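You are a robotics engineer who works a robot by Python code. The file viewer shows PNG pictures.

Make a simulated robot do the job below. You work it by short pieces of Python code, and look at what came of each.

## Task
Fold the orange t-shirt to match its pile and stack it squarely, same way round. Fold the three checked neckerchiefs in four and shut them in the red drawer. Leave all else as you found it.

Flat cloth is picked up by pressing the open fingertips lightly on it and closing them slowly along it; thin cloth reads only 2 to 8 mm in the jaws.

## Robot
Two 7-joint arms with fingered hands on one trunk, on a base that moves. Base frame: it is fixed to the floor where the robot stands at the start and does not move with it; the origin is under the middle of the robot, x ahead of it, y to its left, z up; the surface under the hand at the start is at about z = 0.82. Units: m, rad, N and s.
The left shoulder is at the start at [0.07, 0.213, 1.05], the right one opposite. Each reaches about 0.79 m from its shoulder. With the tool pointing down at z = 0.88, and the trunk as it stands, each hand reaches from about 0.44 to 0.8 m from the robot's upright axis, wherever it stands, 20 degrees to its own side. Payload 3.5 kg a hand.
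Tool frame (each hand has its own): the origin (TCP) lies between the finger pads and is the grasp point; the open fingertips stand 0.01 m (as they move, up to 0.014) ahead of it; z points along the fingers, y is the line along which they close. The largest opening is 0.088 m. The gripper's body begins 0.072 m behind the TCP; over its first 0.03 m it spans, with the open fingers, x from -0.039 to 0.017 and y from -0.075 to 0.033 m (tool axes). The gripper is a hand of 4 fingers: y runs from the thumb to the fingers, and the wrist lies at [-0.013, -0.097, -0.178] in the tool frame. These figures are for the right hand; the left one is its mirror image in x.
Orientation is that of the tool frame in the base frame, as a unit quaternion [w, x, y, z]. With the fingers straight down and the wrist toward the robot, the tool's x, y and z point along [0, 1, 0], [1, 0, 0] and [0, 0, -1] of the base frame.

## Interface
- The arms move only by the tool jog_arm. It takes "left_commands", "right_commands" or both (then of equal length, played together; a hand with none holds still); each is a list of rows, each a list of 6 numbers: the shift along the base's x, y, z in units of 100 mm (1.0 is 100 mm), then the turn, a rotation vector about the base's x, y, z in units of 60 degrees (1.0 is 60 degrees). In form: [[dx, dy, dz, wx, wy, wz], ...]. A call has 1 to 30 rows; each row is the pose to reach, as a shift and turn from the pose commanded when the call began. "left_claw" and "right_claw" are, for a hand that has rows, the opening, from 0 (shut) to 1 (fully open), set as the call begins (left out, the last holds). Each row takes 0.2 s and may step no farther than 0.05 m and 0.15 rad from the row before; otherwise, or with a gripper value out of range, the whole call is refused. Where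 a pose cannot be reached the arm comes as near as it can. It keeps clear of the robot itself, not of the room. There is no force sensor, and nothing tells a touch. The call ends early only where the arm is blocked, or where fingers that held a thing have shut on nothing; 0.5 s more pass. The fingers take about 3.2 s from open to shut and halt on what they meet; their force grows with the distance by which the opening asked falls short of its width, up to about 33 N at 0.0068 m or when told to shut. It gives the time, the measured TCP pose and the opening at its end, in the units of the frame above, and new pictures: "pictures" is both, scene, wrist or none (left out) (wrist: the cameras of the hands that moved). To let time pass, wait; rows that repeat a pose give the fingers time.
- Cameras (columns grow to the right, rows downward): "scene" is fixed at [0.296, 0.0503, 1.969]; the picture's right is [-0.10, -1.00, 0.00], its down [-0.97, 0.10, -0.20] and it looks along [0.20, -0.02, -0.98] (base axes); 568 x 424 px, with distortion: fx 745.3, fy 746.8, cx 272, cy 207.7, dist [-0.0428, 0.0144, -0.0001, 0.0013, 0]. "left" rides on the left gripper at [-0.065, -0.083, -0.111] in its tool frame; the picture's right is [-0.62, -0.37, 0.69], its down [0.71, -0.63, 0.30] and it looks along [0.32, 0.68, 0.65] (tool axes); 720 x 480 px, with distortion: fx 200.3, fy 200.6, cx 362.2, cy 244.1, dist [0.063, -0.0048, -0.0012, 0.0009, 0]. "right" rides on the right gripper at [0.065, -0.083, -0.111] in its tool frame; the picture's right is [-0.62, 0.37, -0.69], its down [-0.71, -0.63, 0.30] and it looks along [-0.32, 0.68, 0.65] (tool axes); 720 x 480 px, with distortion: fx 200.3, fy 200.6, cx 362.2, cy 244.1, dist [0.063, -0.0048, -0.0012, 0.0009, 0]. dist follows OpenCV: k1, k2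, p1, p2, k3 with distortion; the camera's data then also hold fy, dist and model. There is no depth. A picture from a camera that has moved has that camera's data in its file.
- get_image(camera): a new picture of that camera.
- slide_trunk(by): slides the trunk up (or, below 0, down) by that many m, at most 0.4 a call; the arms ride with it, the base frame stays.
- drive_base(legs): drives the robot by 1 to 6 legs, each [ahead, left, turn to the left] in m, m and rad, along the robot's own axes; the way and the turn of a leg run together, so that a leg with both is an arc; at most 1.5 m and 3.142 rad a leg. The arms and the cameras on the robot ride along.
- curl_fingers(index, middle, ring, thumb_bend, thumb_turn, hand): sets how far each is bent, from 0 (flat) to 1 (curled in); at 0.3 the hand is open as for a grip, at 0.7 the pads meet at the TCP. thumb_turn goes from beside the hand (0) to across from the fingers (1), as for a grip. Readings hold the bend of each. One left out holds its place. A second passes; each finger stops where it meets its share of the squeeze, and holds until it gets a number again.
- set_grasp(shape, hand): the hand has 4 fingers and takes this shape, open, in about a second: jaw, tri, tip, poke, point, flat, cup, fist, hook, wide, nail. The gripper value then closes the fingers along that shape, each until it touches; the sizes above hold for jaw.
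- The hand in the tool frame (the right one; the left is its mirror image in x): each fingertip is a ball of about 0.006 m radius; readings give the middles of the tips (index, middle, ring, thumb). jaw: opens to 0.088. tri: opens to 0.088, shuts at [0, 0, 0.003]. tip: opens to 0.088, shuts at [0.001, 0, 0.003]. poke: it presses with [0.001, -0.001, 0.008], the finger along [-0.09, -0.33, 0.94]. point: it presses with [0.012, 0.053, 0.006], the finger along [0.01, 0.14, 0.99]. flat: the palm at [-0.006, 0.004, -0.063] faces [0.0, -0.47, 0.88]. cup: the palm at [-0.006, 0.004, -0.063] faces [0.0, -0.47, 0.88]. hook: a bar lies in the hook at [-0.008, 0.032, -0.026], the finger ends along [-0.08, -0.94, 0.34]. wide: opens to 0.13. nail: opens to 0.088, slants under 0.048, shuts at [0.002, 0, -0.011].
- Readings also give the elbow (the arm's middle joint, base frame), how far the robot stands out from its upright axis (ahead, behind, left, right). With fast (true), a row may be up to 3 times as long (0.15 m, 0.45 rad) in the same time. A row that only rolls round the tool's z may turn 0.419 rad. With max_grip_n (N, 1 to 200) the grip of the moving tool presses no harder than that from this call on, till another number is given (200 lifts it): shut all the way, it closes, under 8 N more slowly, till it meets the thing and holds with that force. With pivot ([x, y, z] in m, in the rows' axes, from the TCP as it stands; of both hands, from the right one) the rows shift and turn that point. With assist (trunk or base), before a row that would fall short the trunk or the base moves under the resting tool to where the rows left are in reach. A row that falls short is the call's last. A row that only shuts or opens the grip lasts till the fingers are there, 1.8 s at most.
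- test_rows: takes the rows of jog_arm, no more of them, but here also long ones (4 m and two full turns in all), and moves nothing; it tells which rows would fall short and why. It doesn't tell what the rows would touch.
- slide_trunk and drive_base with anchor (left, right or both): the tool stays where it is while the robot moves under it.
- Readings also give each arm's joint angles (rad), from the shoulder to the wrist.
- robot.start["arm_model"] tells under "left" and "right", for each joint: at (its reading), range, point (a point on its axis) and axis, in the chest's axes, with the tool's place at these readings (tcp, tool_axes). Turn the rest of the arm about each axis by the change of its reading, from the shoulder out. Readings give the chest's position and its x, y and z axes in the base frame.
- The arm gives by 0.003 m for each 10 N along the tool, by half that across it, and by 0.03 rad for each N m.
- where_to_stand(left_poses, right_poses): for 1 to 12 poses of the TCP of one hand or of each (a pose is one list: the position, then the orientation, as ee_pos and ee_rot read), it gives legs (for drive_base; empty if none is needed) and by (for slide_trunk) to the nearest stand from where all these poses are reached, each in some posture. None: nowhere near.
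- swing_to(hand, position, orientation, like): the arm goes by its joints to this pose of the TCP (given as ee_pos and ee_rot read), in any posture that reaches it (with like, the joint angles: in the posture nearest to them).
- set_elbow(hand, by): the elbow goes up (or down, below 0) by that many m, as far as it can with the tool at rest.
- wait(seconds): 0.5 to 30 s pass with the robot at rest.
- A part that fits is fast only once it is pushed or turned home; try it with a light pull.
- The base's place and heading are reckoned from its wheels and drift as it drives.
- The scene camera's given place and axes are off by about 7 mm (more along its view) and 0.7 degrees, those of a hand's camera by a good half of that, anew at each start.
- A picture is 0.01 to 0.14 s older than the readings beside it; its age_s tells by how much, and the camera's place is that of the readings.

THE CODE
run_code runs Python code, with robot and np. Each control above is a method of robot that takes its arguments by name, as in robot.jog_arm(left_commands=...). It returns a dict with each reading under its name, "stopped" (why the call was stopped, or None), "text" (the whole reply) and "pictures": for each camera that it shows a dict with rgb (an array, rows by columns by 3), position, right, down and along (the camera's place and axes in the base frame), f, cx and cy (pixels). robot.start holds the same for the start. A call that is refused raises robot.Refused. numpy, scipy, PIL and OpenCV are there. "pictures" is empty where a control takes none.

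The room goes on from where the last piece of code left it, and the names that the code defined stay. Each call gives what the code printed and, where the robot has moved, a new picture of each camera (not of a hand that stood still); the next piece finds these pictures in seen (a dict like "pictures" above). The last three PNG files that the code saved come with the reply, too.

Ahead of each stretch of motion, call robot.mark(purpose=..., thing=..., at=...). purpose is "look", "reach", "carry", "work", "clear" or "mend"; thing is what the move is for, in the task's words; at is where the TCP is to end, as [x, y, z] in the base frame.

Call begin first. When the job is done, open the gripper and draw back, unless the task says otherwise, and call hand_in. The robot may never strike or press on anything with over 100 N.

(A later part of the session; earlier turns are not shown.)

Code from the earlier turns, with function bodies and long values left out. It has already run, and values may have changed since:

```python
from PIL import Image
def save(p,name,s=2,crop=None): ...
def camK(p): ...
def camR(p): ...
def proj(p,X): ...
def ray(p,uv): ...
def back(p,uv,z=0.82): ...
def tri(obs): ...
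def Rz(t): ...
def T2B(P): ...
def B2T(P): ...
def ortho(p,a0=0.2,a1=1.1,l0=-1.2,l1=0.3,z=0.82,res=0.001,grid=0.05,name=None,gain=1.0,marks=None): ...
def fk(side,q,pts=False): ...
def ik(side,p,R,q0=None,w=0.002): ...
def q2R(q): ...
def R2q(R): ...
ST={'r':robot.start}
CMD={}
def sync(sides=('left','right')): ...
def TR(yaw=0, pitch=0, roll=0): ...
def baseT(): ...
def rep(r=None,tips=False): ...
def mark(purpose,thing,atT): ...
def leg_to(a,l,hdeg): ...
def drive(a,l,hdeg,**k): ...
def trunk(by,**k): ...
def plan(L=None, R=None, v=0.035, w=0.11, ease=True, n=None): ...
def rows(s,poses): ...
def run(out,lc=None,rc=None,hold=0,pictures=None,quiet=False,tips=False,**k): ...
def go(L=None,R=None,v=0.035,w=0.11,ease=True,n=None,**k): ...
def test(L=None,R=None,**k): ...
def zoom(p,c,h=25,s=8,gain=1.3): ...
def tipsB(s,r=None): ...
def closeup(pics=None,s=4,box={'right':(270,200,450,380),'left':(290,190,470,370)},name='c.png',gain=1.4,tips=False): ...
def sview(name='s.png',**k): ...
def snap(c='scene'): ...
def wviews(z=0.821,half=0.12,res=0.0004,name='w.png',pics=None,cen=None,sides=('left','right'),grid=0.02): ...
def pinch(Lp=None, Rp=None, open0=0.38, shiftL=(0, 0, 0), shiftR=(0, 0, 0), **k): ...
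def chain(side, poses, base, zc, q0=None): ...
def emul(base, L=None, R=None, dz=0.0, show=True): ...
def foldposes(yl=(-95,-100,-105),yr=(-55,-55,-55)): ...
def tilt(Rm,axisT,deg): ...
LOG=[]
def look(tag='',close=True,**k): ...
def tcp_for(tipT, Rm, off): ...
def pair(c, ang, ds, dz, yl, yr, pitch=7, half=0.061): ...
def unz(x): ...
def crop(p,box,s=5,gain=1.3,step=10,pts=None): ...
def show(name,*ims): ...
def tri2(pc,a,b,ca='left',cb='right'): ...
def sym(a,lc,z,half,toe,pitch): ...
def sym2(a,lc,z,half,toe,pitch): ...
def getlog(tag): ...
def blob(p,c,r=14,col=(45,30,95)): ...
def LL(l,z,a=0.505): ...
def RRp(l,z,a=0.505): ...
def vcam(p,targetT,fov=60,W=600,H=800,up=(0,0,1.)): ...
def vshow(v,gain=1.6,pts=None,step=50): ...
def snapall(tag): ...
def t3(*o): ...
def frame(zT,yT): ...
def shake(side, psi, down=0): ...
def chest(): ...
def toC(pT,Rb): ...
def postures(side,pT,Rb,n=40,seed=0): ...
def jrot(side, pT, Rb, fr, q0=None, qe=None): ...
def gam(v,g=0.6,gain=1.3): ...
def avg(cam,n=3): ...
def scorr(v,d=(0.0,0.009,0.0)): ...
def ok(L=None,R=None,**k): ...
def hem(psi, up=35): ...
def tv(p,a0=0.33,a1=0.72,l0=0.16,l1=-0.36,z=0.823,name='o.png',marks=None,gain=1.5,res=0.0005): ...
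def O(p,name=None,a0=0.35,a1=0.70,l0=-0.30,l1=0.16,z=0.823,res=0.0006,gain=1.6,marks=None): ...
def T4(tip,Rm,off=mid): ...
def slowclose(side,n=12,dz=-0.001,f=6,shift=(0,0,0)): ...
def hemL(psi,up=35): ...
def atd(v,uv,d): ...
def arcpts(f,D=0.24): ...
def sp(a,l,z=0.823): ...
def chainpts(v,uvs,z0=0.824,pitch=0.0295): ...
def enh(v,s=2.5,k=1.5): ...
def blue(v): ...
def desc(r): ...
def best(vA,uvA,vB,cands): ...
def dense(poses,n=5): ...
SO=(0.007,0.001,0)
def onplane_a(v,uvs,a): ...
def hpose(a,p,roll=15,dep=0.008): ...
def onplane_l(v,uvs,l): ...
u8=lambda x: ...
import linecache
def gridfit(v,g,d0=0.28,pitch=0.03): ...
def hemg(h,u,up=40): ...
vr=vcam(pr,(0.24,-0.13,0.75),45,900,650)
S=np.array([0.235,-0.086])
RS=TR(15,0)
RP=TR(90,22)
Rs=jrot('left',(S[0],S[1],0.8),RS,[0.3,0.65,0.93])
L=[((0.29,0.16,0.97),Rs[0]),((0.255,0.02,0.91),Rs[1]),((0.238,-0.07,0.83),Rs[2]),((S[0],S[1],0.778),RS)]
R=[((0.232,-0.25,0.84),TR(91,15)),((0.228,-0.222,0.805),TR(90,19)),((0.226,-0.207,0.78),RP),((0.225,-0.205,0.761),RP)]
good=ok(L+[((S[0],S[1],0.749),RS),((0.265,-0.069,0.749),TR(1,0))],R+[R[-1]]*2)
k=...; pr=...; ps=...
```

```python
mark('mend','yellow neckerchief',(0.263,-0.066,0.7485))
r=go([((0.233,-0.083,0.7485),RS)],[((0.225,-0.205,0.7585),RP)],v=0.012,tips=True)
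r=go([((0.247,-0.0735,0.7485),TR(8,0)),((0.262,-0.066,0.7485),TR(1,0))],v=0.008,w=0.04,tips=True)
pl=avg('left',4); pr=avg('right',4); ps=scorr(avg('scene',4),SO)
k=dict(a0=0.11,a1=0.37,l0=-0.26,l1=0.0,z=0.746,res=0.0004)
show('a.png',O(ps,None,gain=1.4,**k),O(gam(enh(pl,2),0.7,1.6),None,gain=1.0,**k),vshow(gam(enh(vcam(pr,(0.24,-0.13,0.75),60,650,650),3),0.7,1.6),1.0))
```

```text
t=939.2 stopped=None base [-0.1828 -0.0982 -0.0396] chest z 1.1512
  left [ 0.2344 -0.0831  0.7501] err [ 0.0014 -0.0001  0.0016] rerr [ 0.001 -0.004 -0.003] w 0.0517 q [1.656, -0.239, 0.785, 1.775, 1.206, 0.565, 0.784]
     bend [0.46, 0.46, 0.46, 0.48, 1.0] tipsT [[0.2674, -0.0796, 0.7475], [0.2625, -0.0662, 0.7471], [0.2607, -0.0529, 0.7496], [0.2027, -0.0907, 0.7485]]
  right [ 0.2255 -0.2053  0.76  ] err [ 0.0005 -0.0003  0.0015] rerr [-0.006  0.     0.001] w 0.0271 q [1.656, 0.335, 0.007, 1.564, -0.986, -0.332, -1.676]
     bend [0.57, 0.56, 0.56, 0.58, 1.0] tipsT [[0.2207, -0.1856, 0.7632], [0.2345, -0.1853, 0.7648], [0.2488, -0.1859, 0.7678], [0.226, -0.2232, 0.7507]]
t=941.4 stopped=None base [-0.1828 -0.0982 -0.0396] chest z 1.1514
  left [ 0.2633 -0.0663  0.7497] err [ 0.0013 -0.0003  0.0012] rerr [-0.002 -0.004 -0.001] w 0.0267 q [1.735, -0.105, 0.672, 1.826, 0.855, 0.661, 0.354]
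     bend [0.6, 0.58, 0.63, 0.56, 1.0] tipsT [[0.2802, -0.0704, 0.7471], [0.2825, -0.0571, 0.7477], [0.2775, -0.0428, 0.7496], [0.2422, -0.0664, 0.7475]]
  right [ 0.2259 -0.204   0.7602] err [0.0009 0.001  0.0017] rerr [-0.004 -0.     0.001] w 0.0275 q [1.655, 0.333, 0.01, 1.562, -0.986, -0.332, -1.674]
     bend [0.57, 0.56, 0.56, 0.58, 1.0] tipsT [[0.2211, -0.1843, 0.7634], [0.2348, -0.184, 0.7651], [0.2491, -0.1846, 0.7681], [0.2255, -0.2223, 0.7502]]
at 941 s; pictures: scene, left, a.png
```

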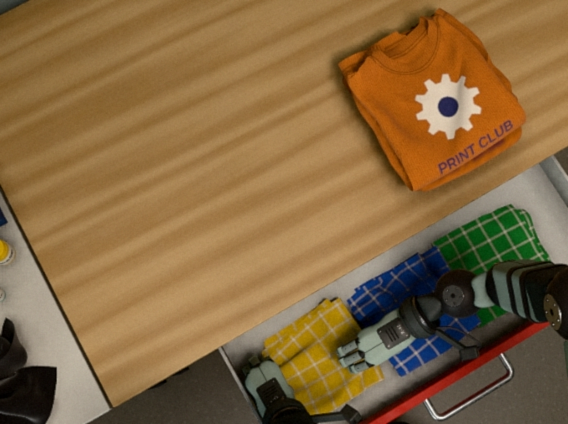

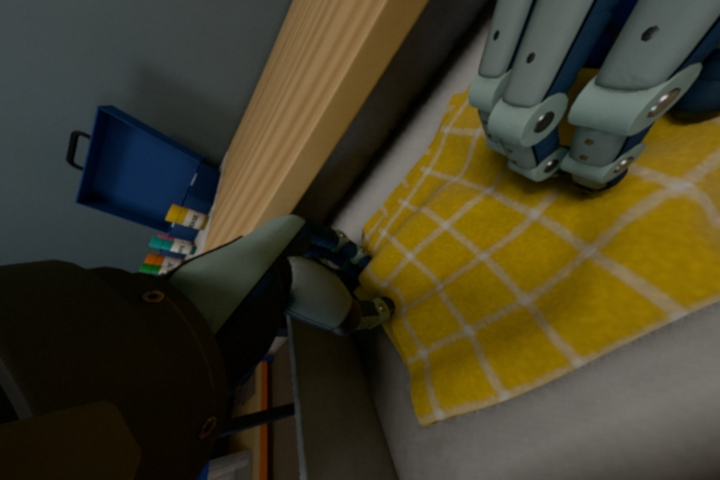

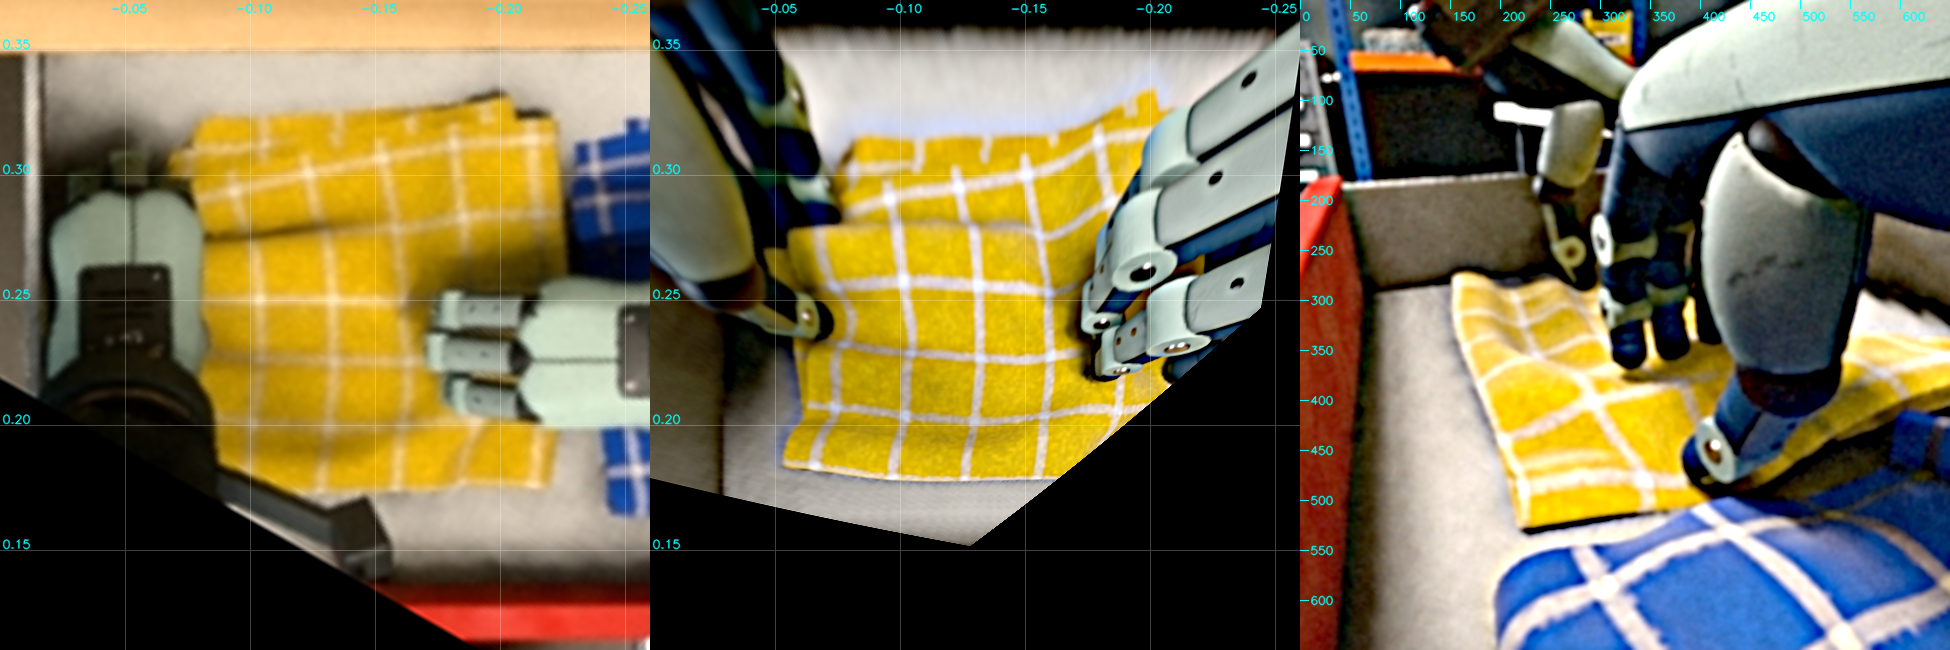

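```python
mark('mend','yellow neckerchief',(0.274,-0.066,0.75))
r=go([((0.273,-0.066,0.7503),TR(1,0))],n=6,ease=False,lc=0.62,tips=True)
pl=avg('left',4); ps=scorr(avg('scene',4),SO)
k=dict(a0=0.11,a1=0.37,l0=-0.26,l1=0.0,z=0.746,res=0.0004)
show('a.png',O(ps,None,gain=1.4,**k),O(gam(enh(pl,2),0.7,1.6),None,gain=1.0,**k),vshow(gam(enh(vcam(pl,(0.27,-0.10,0.75),60,650,650),3),0.7,1.6),1.0))
```

```text
t=943.1 stopped=None base [-0.1828 -0.0982 -0.0396] chest z 1.1513
  left [ 0.2742 -0.0655  0.7499] err [ 0.0012  0.0005 -0.0004] rerr [ 0.     0.    -0.001] w 0.0351 q [1.74, -0.098, 0.663, 1.794, 0.822, 0.637, 0.312]
     bend [0.54, 0.52, 0.54, 0.58, 1.0] tipsT [[0.2977, -0.07, 0.7467], [0.3, -0.0567, 0.7462], [0.2975, -0.0418, 0.7502], [0.2572, -0.0664, 0.7487]]
  right [ 0.2261 -0.2041  0.7604] err [0.0011 0.0009 0.0019] rerr [-0.006  0.     0.001] w 0.0277 q [1.656, 0.333, 0.009, 1.564, -0.986, -0.332, -1.674]
     bend [0.57, 0.56, 0.56, 0.57, 1.0] tipsT [[0.2213, -0.1844, 0.7636], [0.2351, -0.1841, 0.7652], [0.2494, -0.1847, 0.7682], [0.2257, -0.2224, 0.7504]]
at 943 s; pictures: scene, left, a.png
```

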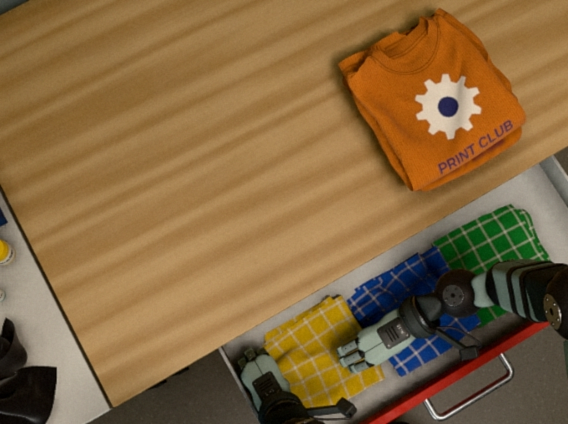

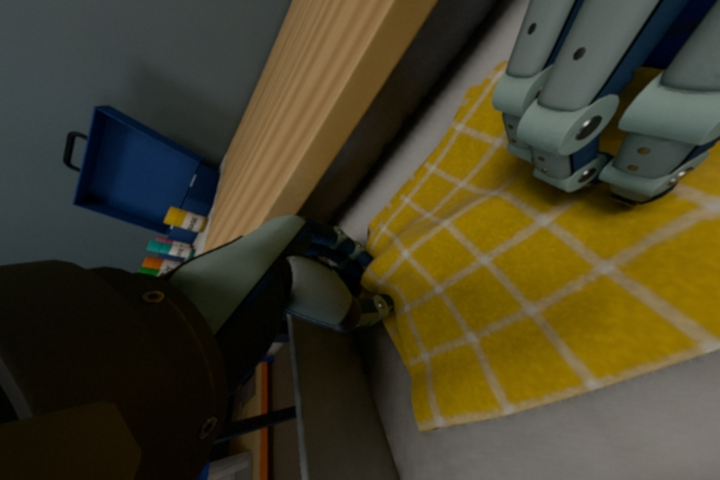

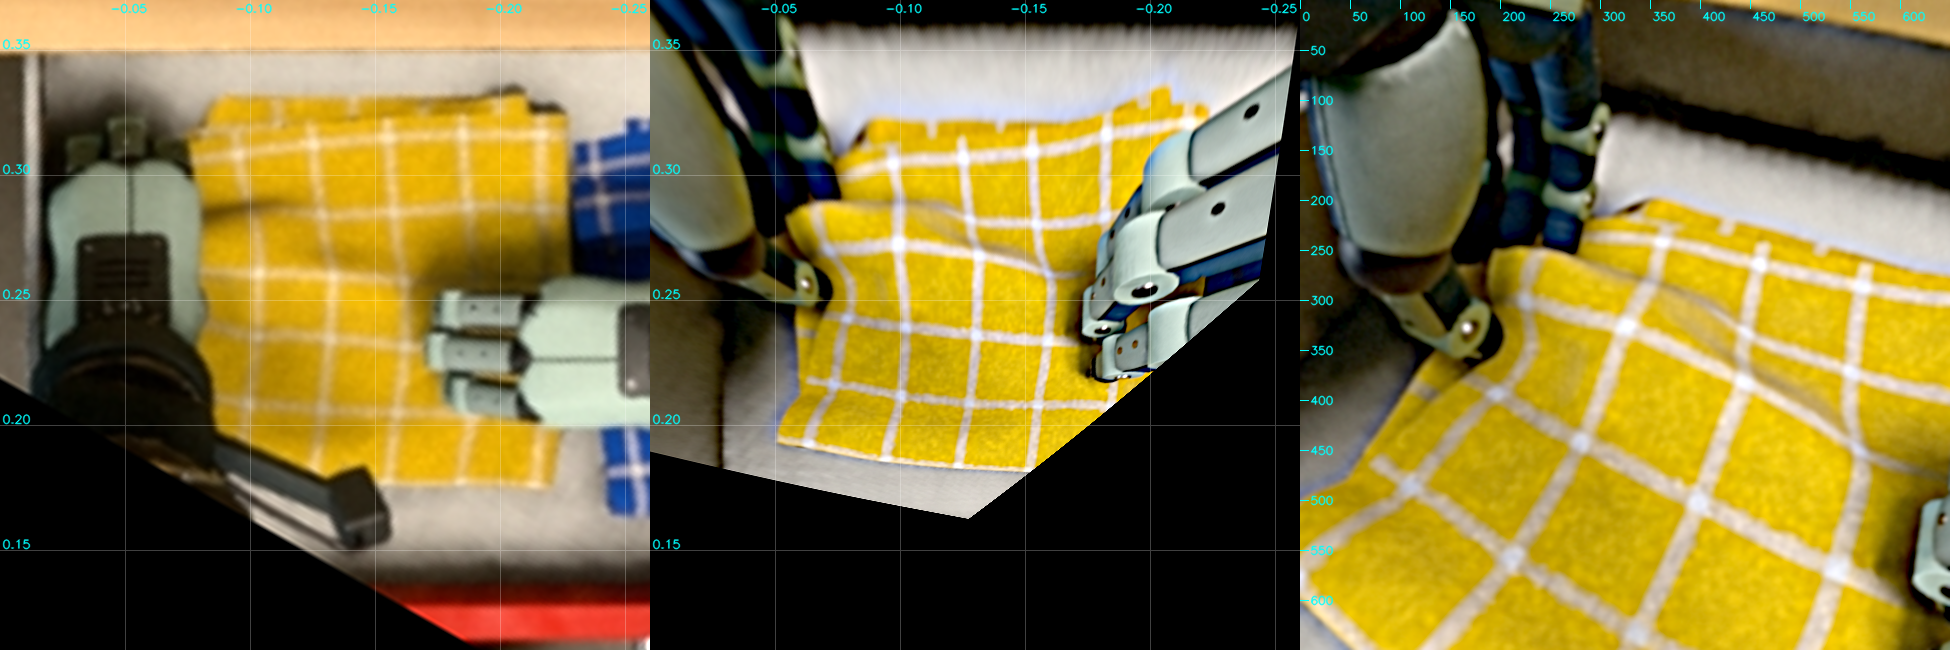

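```python
mark('clear','yellow neckerchief',(0.25,0.03,0.93))
r=go([((0.270,-0.066,0.7535),TR(1,0))],n=4,ease=False,quiet=True)
L=[((0.268,-0.064,0.785),TR(1,0)),((0.255,-0.04,0.87),TR(-4,4)),((0.245,0.05,0.94),TR(-15,10))]
R=[((0.226,-0.208,0.79),RP),((0.226,-0.245,0.85),TR(80,18)),((0.22,-0.32,0.90),TR(60,14))]
good=ok(L,R)
if good:
    r=go(L,R,v=0.025,tips=True)
pl=avg('left',4); pr=avg('right',4); ps=scorr(avg('scene',5),SO)
k=dict(a0=0.11,a1=0.37,l0=-0.62,l1=0.0,z=0.746,res=0.0005)
show('a.png',O(ps,None,gain=1.4,**k),O(gam(enh(pl,2),0.7,1.4),None,0.11,0.37,-0.30,0.0,z=0.746,res=0.0005,gain=1.0))
```

```text
t=947.7 stopped=None base [-0.1828 -0.0982 -0.0396] chest z 1.152
  left [0.246  0.0501 0.9389] err [ 0.001   0.0001 -0.0011] rerr [-0.006  0.002 -0.001] w 0.0533 q [2.332, 0.707, 0.649, 2.475, 0.628, 0.695, -0.396]
     bend [0.46, 0.46, 0.46, 0.46, 0.99] tipsT [[0.276, 0.0372, 0.9414], [0.2807, 0.0511, 0.9424], [0.283, 0.0642, 0.9443], [0.214, 0.0596, 0.9298]]
  right [ 0.2211 -0.3197  0.8997] err [ 0.0011  0.0003 -0.0003] rerr [ 0.005  0.004 -0.002] w 0.0294 q [2.347, 0.48, -0.428, 2.154, -0.901, -0.138, -1.567]
     bend [0.57, 0.56, 0.56, 0.56, 1.0] tipsT [[0.227, -0.3001, 0.9003], [0.2392, -0.3065, 0.9018], [0.2515, -0.3139, 0.9048], [0.2104, -0.3373, 0.8924]]
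at 948 s; pictures: scene, right, left, a.png
```

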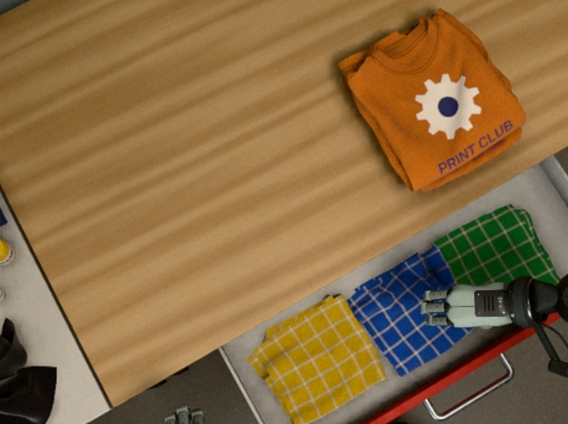

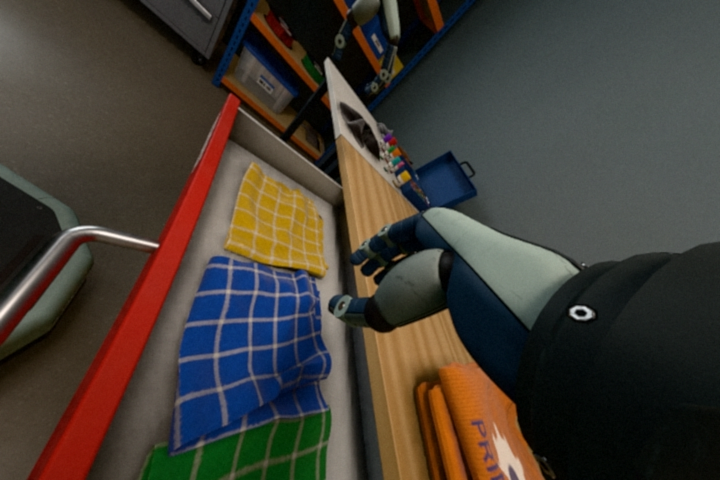

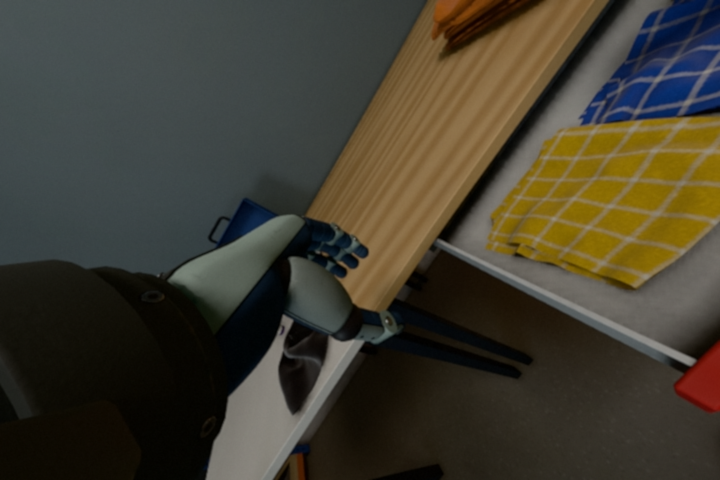

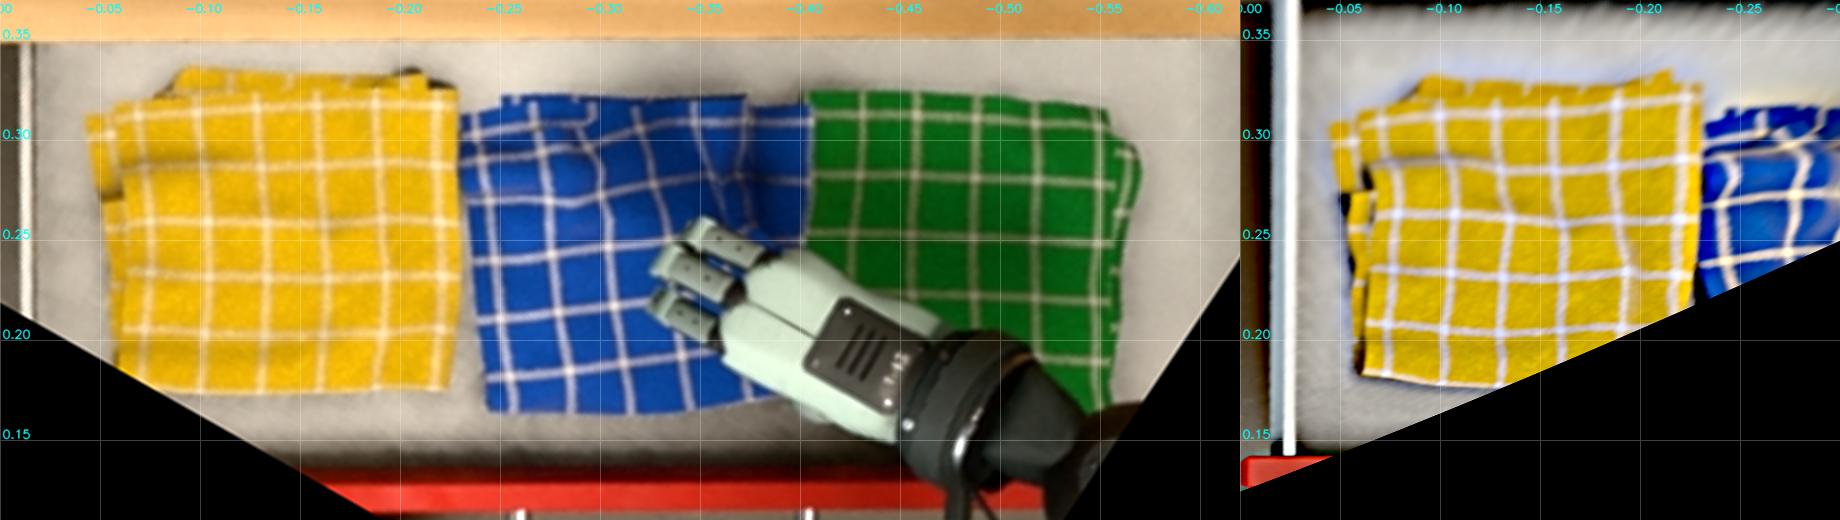

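```python
pr=avg('right',8)
show('a.png',O(gam(enh(pr,2),0.65,1.5),None,0.12,0.36,-0.46,-0.20,z=0.75,res=0.0003,gain=1.0),vshow(gam(enh(vcam(pr,(0.26,-0.33,0.75),50,1000,800),3),0.65,1.5),1.0))
print(B2T(pr['position']))
show('b.png',O(ps,None,0.34,0.70,-0.68,-0.32,z=0.88,res=0.0004,gain=1.3))
```

```text
[ 0.1103 -0.3809  0.9886]
at 948 s; pictures: a.png, b.png
```

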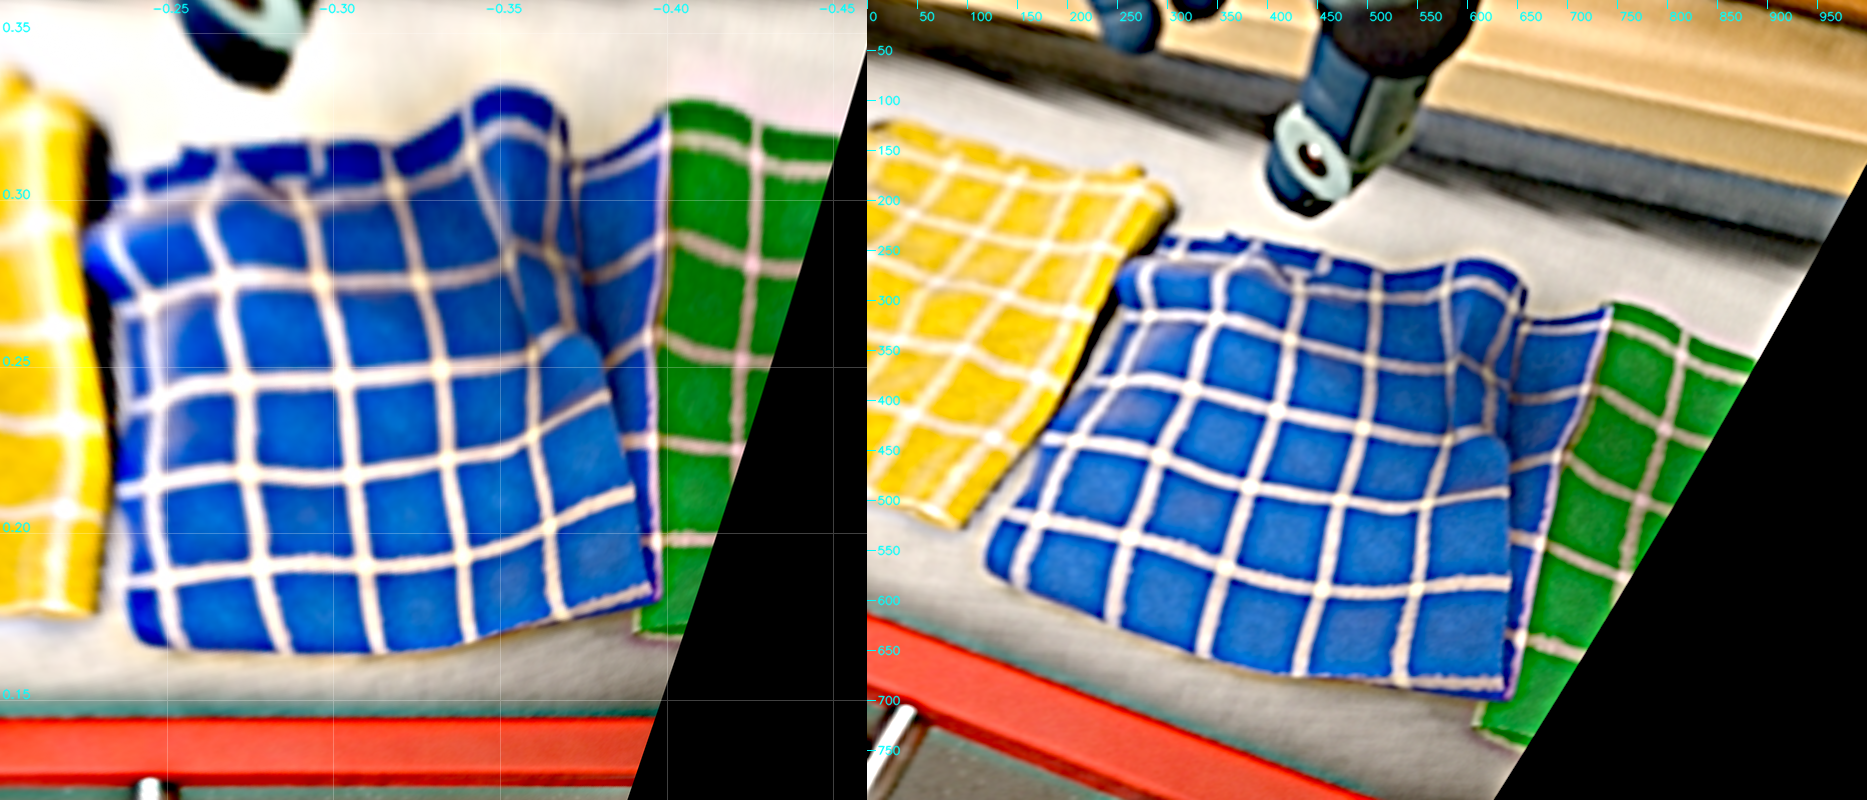

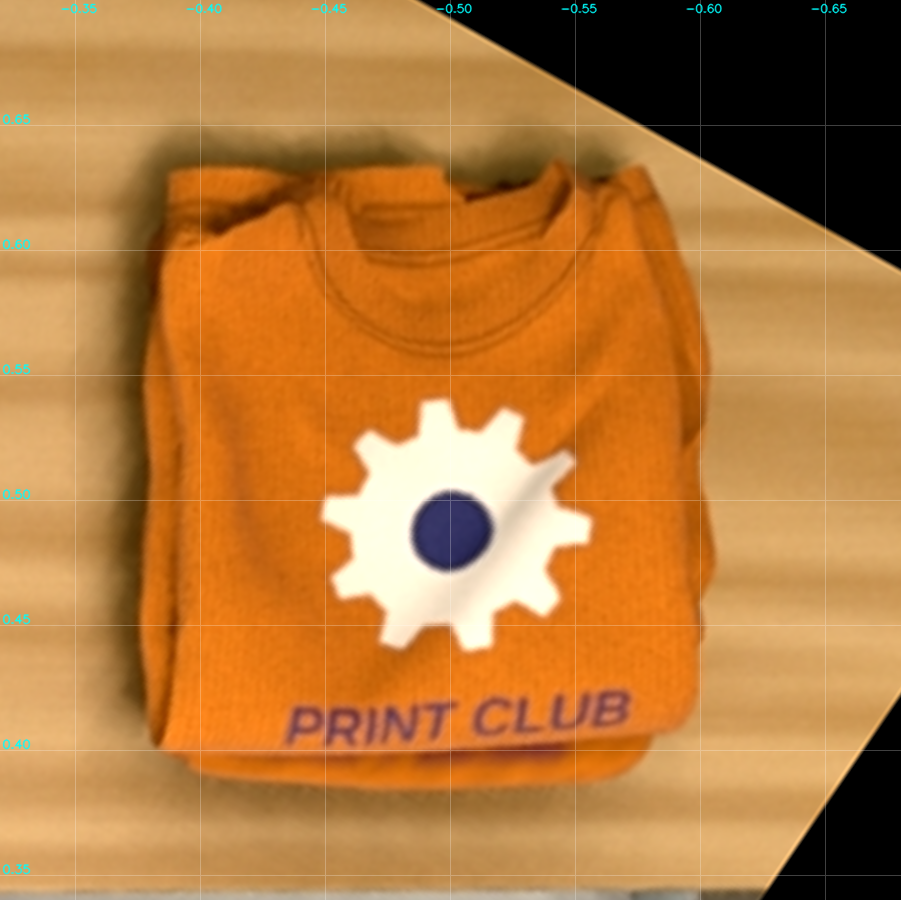

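```python
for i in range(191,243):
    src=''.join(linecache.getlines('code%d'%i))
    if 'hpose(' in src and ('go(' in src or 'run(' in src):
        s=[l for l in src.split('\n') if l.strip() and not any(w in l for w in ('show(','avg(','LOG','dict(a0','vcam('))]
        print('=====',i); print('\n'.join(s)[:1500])
Image.fromarray(O(ps,None,0.05,0.16,-0.45,-0.2,z=0.772,res=0.0003,gain=1.4)).save('a.png')
```

```text
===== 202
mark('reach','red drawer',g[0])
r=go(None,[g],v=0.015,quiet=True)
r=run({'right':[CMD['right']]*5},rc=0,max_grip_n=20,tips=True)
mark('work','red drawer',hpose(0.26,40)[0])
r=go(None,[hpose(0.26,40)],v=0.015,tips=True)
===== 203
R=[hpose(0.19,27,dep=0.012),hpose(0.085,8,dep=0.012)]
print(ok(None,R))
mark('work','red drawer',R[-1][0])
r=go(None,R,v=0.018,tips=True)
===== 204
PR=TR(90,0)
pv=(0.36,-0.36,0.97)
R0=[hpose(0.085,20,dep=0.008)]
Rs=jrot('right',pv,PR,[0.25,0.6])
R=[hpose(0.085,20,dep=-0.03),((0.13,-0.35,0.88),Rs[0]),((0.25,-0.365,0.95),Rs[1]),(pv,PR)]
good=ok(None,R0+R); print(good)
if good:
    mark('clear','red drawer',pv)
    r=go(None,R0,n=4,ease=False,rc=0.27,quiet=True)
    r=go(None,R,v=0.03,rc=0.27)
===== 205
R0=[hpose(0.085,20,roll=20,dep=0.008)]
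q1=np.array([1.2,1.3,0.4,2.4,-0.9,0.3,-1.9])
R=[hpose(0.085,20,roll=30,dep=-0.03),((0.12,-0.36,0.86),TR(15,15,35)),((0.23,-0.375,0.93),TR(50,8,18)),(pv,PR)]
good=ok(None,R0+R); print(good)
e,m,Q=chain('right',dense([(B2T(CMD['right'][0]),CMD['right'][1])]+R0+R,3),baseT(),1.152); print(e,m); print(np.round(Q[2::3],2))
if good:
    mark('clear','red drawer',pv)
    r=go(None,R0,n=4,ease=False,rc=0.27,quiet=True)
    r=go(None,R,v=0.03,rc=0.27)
at 948 s; pictures: a.png
```

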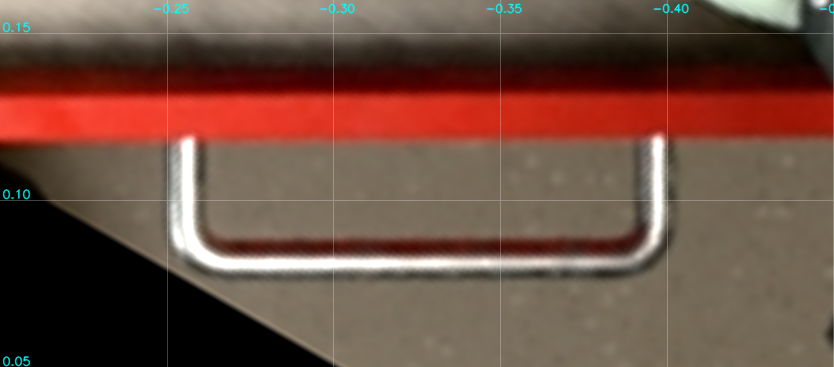

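```python
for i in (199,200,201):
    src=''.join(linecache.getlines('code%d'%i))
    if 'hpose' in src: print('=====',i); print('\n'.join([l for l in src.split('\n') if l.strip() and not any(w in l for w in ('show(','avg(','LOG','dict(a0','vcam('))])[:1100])
R=[((0.16,-0.35,0.875),TR(32,15,28)),((0.10,-0.348,0.83),TR(6,18,32)),hpose(0.084,20,roll=30,dep=-0.025),hpose(0.084,20,roll=24,dep=0.008)]
push=[hpose(0.14,24,roll=19),hpose(0.20,30),hpose(0.26,40),hpose(0.30,45),hpose(0.319,46)]
e,m,Qq=chain('right',dense([(B2T(CMD['right'][0]),CMD['right'][1])]+R+push,3),baseT(),1.152); print(e,m); print(np.round(Qq[2::3],2))
print(ok(None,R),ok(None,R+push))
for p,Rm in R+push: print(np.round(p,3))
```

```text
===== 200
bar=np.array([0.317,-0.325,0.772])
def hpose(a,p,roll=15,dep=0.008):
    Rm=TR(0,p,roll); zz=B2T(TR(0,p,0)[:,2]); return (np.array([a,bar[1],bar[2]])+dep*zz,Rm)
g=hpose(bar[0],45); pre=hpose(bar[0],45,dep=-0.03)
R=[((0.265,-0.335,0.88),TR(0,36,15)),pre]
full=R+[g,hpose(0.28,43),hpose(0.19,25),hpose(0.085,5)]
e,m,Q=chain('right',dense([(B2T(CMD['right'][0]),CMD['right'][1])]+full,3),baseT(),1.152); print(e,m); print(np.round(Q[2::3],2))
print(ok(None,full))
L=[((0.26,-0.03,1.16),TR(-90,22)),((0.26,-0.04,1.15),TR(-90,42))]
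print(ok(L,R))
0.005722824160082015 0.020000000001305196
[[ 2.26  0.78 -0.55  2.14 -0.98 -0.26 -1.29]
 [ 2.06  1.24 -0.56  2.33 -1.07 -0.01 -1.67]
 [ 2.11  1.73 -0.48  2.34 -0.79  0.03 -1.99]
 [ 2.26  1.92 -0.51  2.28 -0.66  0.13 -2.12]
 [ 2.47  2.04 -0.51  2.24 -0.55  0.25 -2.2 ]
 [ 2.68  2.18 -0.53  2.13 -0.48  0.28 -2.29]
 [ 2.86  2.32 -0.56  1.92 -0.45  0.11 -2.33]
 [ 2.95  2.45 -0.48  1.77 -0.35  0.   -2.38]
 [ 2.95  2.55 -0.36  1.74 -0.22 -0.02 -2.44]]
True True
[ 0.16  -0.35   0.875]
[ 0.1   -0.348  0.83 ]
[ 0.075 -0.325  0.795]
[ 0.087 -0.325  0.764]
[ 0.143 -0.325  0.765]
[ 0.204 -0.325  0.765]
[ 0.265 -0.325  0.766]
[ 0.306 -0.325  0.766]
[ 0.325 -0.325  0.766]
at 948 s; pictures: scene
```

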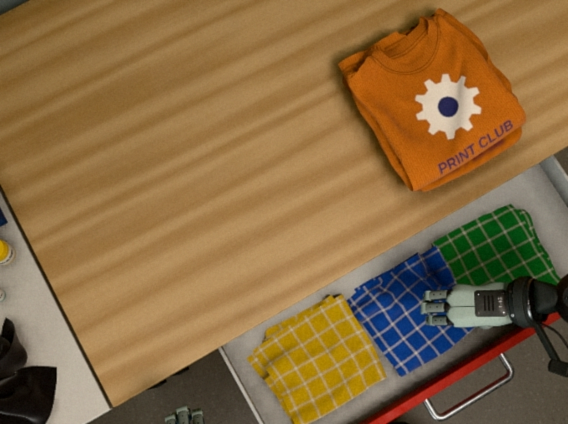

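```python
mark('reach','red drawer',R[-1][0])
r=go(None,R[:3],v=0.028,rc=0.28,tips=True)
pr=avg('right',3); ps=scorr(avg('scene',3),SO)
tp=np.vstack([B2T(tipsB('right')),[0.084,-0.325,0.772],[0.084,-0.30,0.772]])
show('a.png',vshow(gam(enh(vcam(pr,(0.084,-0.325,0.78),55,800,700),3),0.7,1.4),1.0,tp),O(ps,None,0.02,0.20,-0.45,-0.2,z=0.78,res=0.0003,gain=1.4))
```

```text
t=951.1 stopped=None base [-0.1828 -0.0982 -0.0396] chest z 1.1518
  left [0.246  0.0502 0.9394] err [ 0.001   0.0002 -0.0006] rerr [-0.006  0.002  0.   ] w 0.0533 q [2.332, 0.707, 0.649, 2.471, 0.628, 0.689, -0.398]
     bend [0.46, 0.46, 0.46, 0.46, 0.99] tipsT [[0.2761, 0.0373, 0.9419], [0.2808, 0.0512, 0.9429], [0.2831, 0.0644, 0.9448], [0.2141, 0.0596, 0.9303]]
  right [ 0.0767 -0.325   0.7953] err [ 0.0013  0.     -0.0002] rerr [0.005 0.002 0.003] w 0.0246 q [2.016, 1.775, -0.347, 2.346, -0.73, 0.024, -1.995]
     bend [0.59, 0.58, 0.59, 0.58, 1.0] tipsT [[0.0943, -0.3182, 0.8009], [0.0965, -0.3307, 0.7952], [0.0983, -0.3445, 0.7906], [0.0597, -0.3241, 0.7872]]
at 951 s; pictures: scene, right, a.png
```

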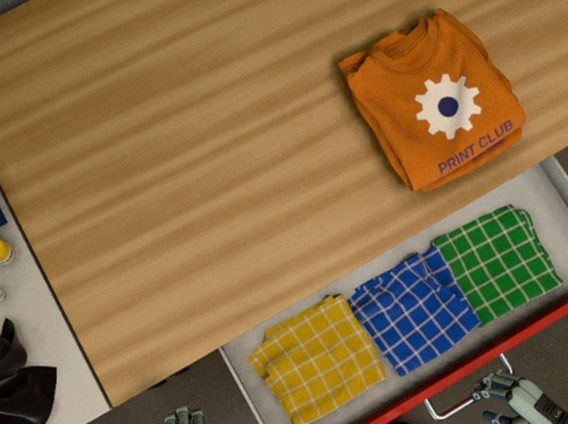

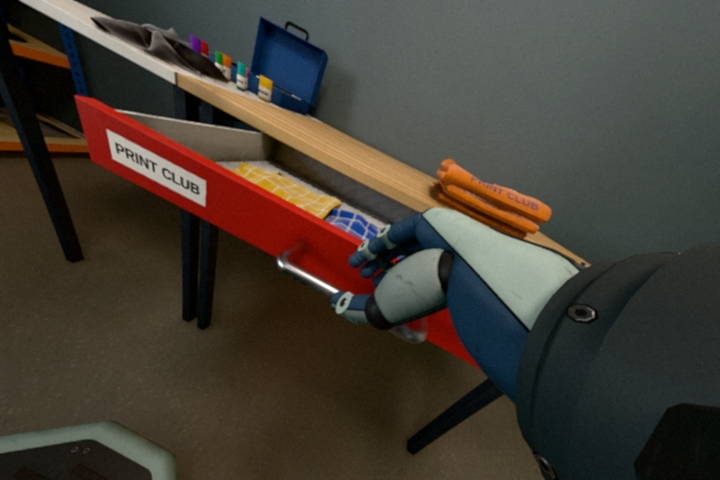

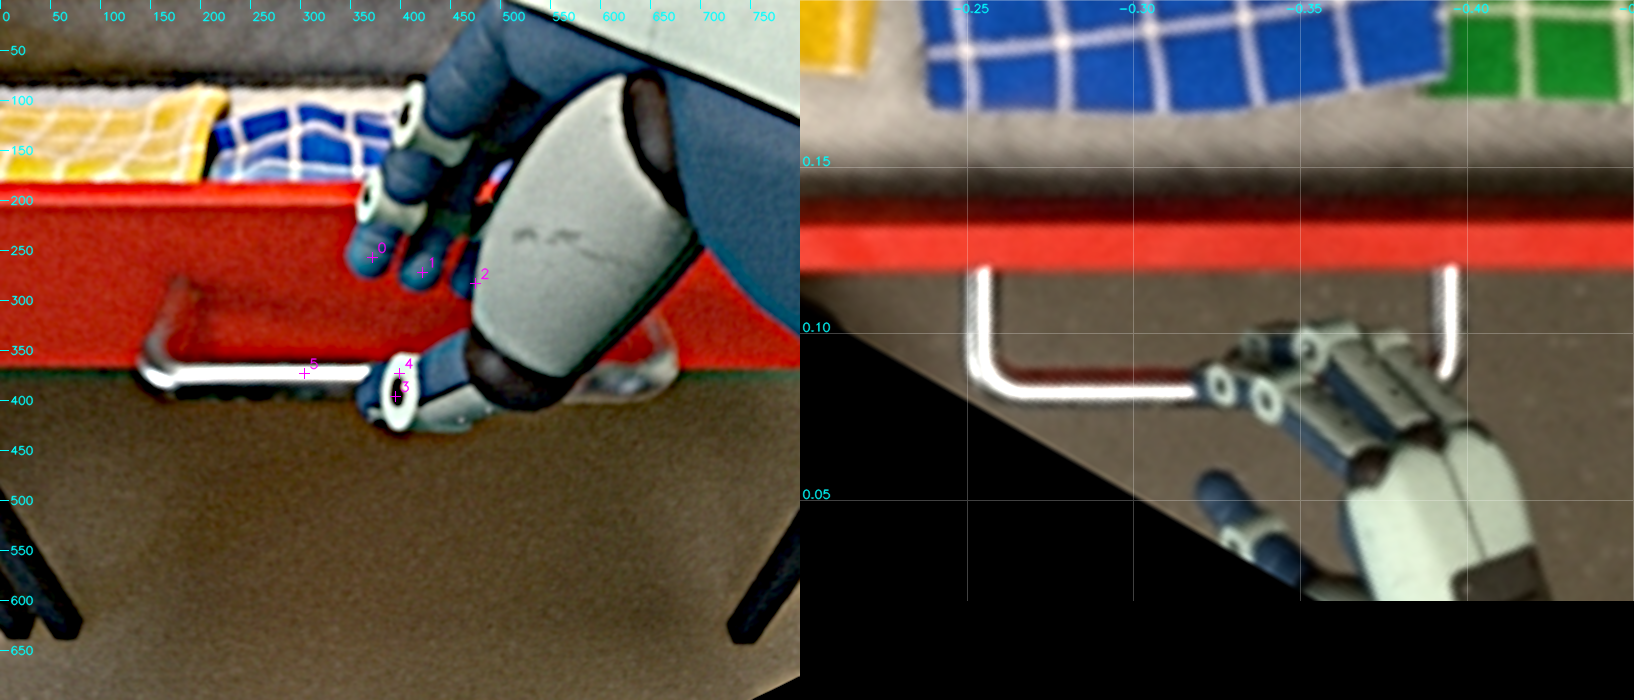

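```python
LOG.append(('drawer filled',dict(scene=ps,right=pr),ST['r']))
Image.fromarray(O(ps,None,0.11,0.37,-0.62,0.0,z=0.746,res=0.0004,gain=1.4)).save('b.png')
g=hpose(0.088,20,roll=24,dep=0.009)
mark('reach','red drawer',g[0])
r=go(None,[g],v=0.015,quiet=True)
r=run({'right':[CMD['right']]*5},rc=0,max_grip_n=20,tips=True)
push=[hpose(0.14,24,roll=19,dep=0.009),hpose(0.20,30,dep=0.009),hpose(0.26,40,dep=0.009),hpose(0.295,45,dep=0.009)]
if not r['stopped'] and r['right_gripper_width']>0.002:
    mark('work','red drawer',hpose(0.319,46)[0])
    r=go(None,push,v=0.018,tips=True)
pr=avg('right',3); ps=scorr(avg('scene',3),SO)
show('a.png',u8(pr['rgb']*1.4),O(ps,None,0.22,0.40,-0.68,0.04,z=0.797,res=0.0006,gain=1.4))
```

```text
t=954.3 stopped=None base [-0.1829 -0.0983 -0.0396] chest z 1.1519
  left [0.2464 0.0498 0.9395] err [ 0.0014 -0.0002 -0.0005] rerr [-0.006  0.002  0.   ] w 0.0533 q [2.334, 0.707, 0.649, 2.471, 0.628, 0.689, -0.398]
     bend [0.46, 0.46, 0.46, 0.46, 0.99] tipsT [[0.2765, 0.0369, 0.942], [0.2811, 0.0508, 0.943], [0.2834, 0.064, 0.9449], [0.2144, 0.0593, 0.9304]]
  right [ 0.0926 -0.3252  0.7611] err [ 0.0015 -0.0002 -0.0024] rerr [ 0.005  0.001 -0.   ] w 0.0011 q [2.218, 1.977, -0.408, 2.271, -0.567, 0.126, -2.122]
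     bend [0.68, 0.72, 0.72, 0.66, 1.0] tipsT [[0.0984, -0.3182, 0.7619], [0.0965, -0.3321, 0.7563], [0.0956, -0.3465, 0.7521], [0.0854, -0.3247, 0.7565]]
at 954 s; pictures: scene, right, b.png, a.png
```

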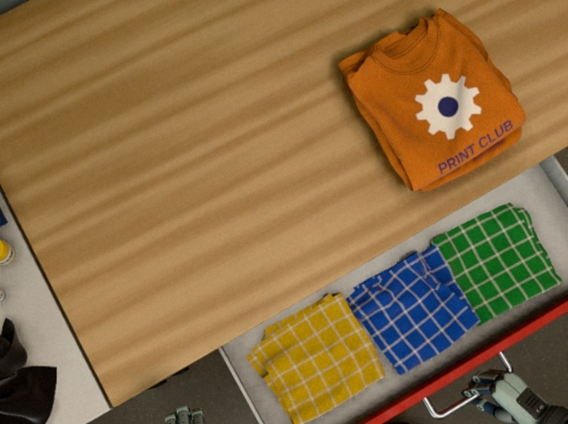

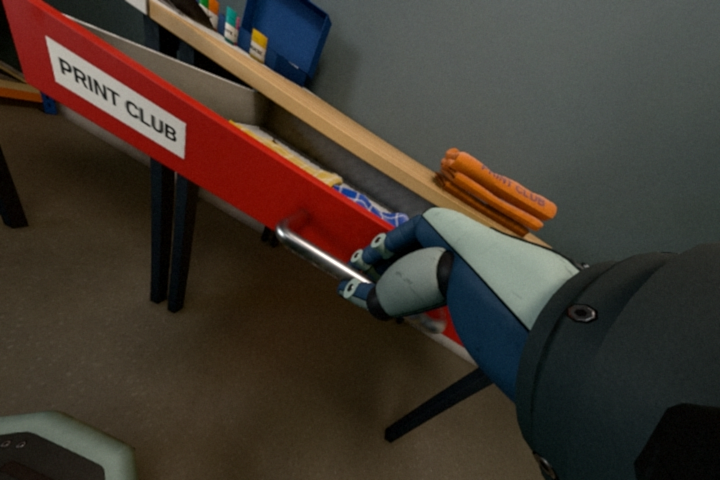

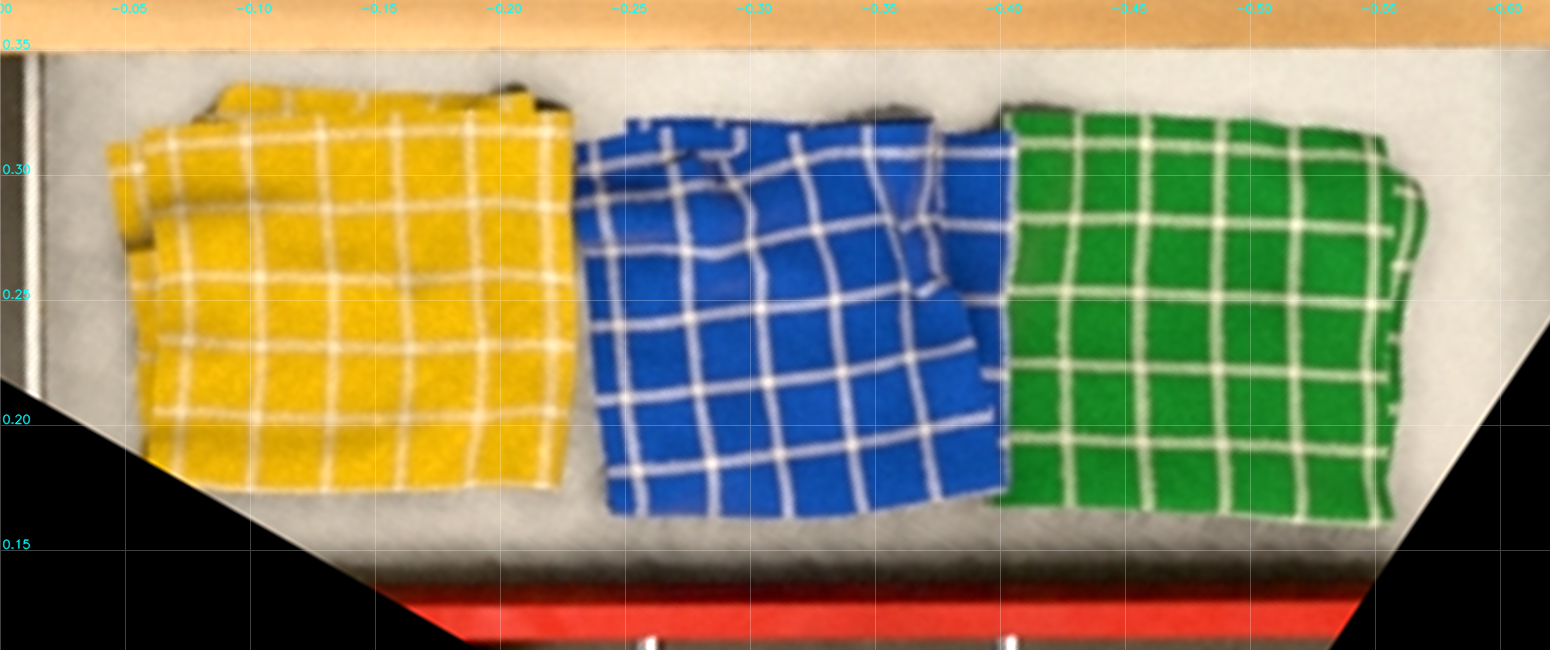

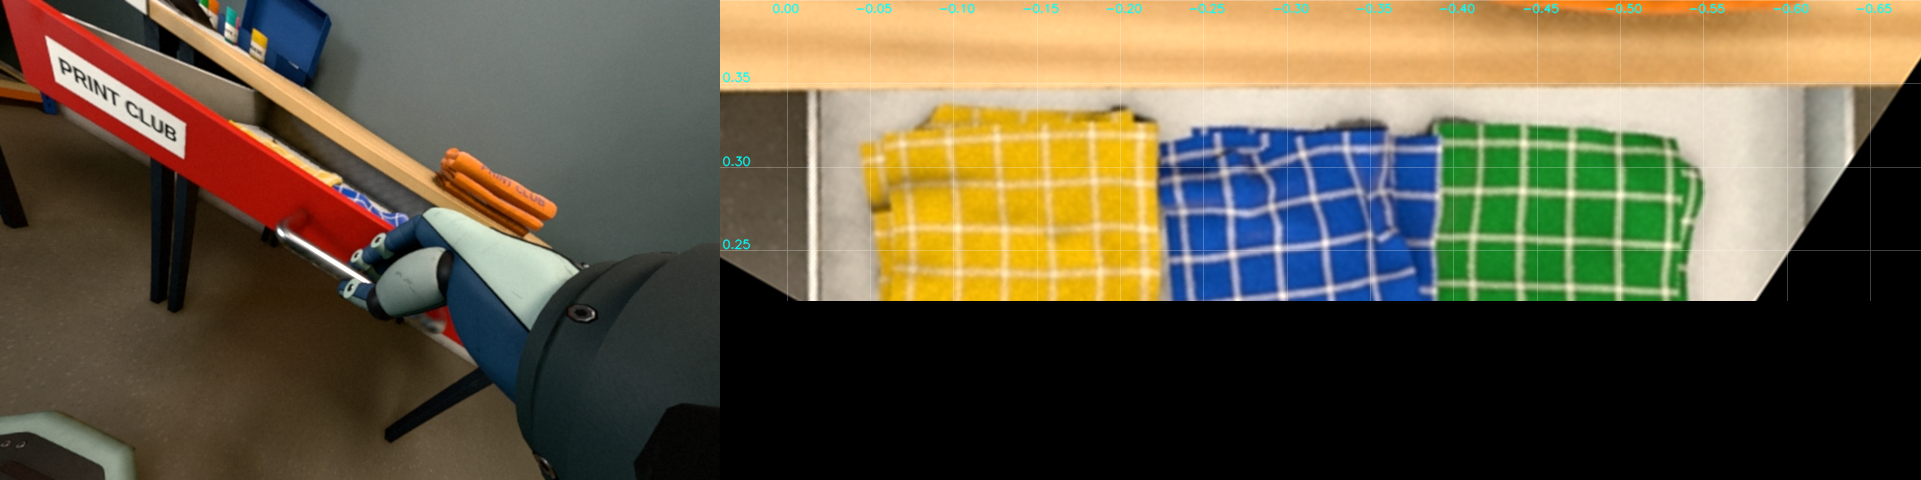

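```python
push=[hpose(0.14,24,roll=19,dep=0.011),hpose(0.20,30,dep=0.011),hpose(0.26,40,dep=0.011),hpose(0.298,45,dep=0.010)]
good=ok(None,push+[hpose(0.32,46,dep=0.01)]); print(good)
if good:
    mark('work','red drawer',hpose(0.319,46)[0])
    r=go(None,push,v=0.018,tips=True)
pr=avg('right',3); ps=scorr(avg('scene',3),SO)
show('a.png',O(ps,None,0.24,0.40,-0.68,0.04,z=0.797,res=0.0005,gain=1.4))
```

```text
right hand would fall short: row 9 (row 9: joint 1, 2 at its end (1 is at the shoulder); short by 0.005 m and 0.0 rad; another posture of the arm reaches the last pose; with assist the robot looks for a place from which the rows are in reach)
False
at 954 s; pictures: scene, a.png
```

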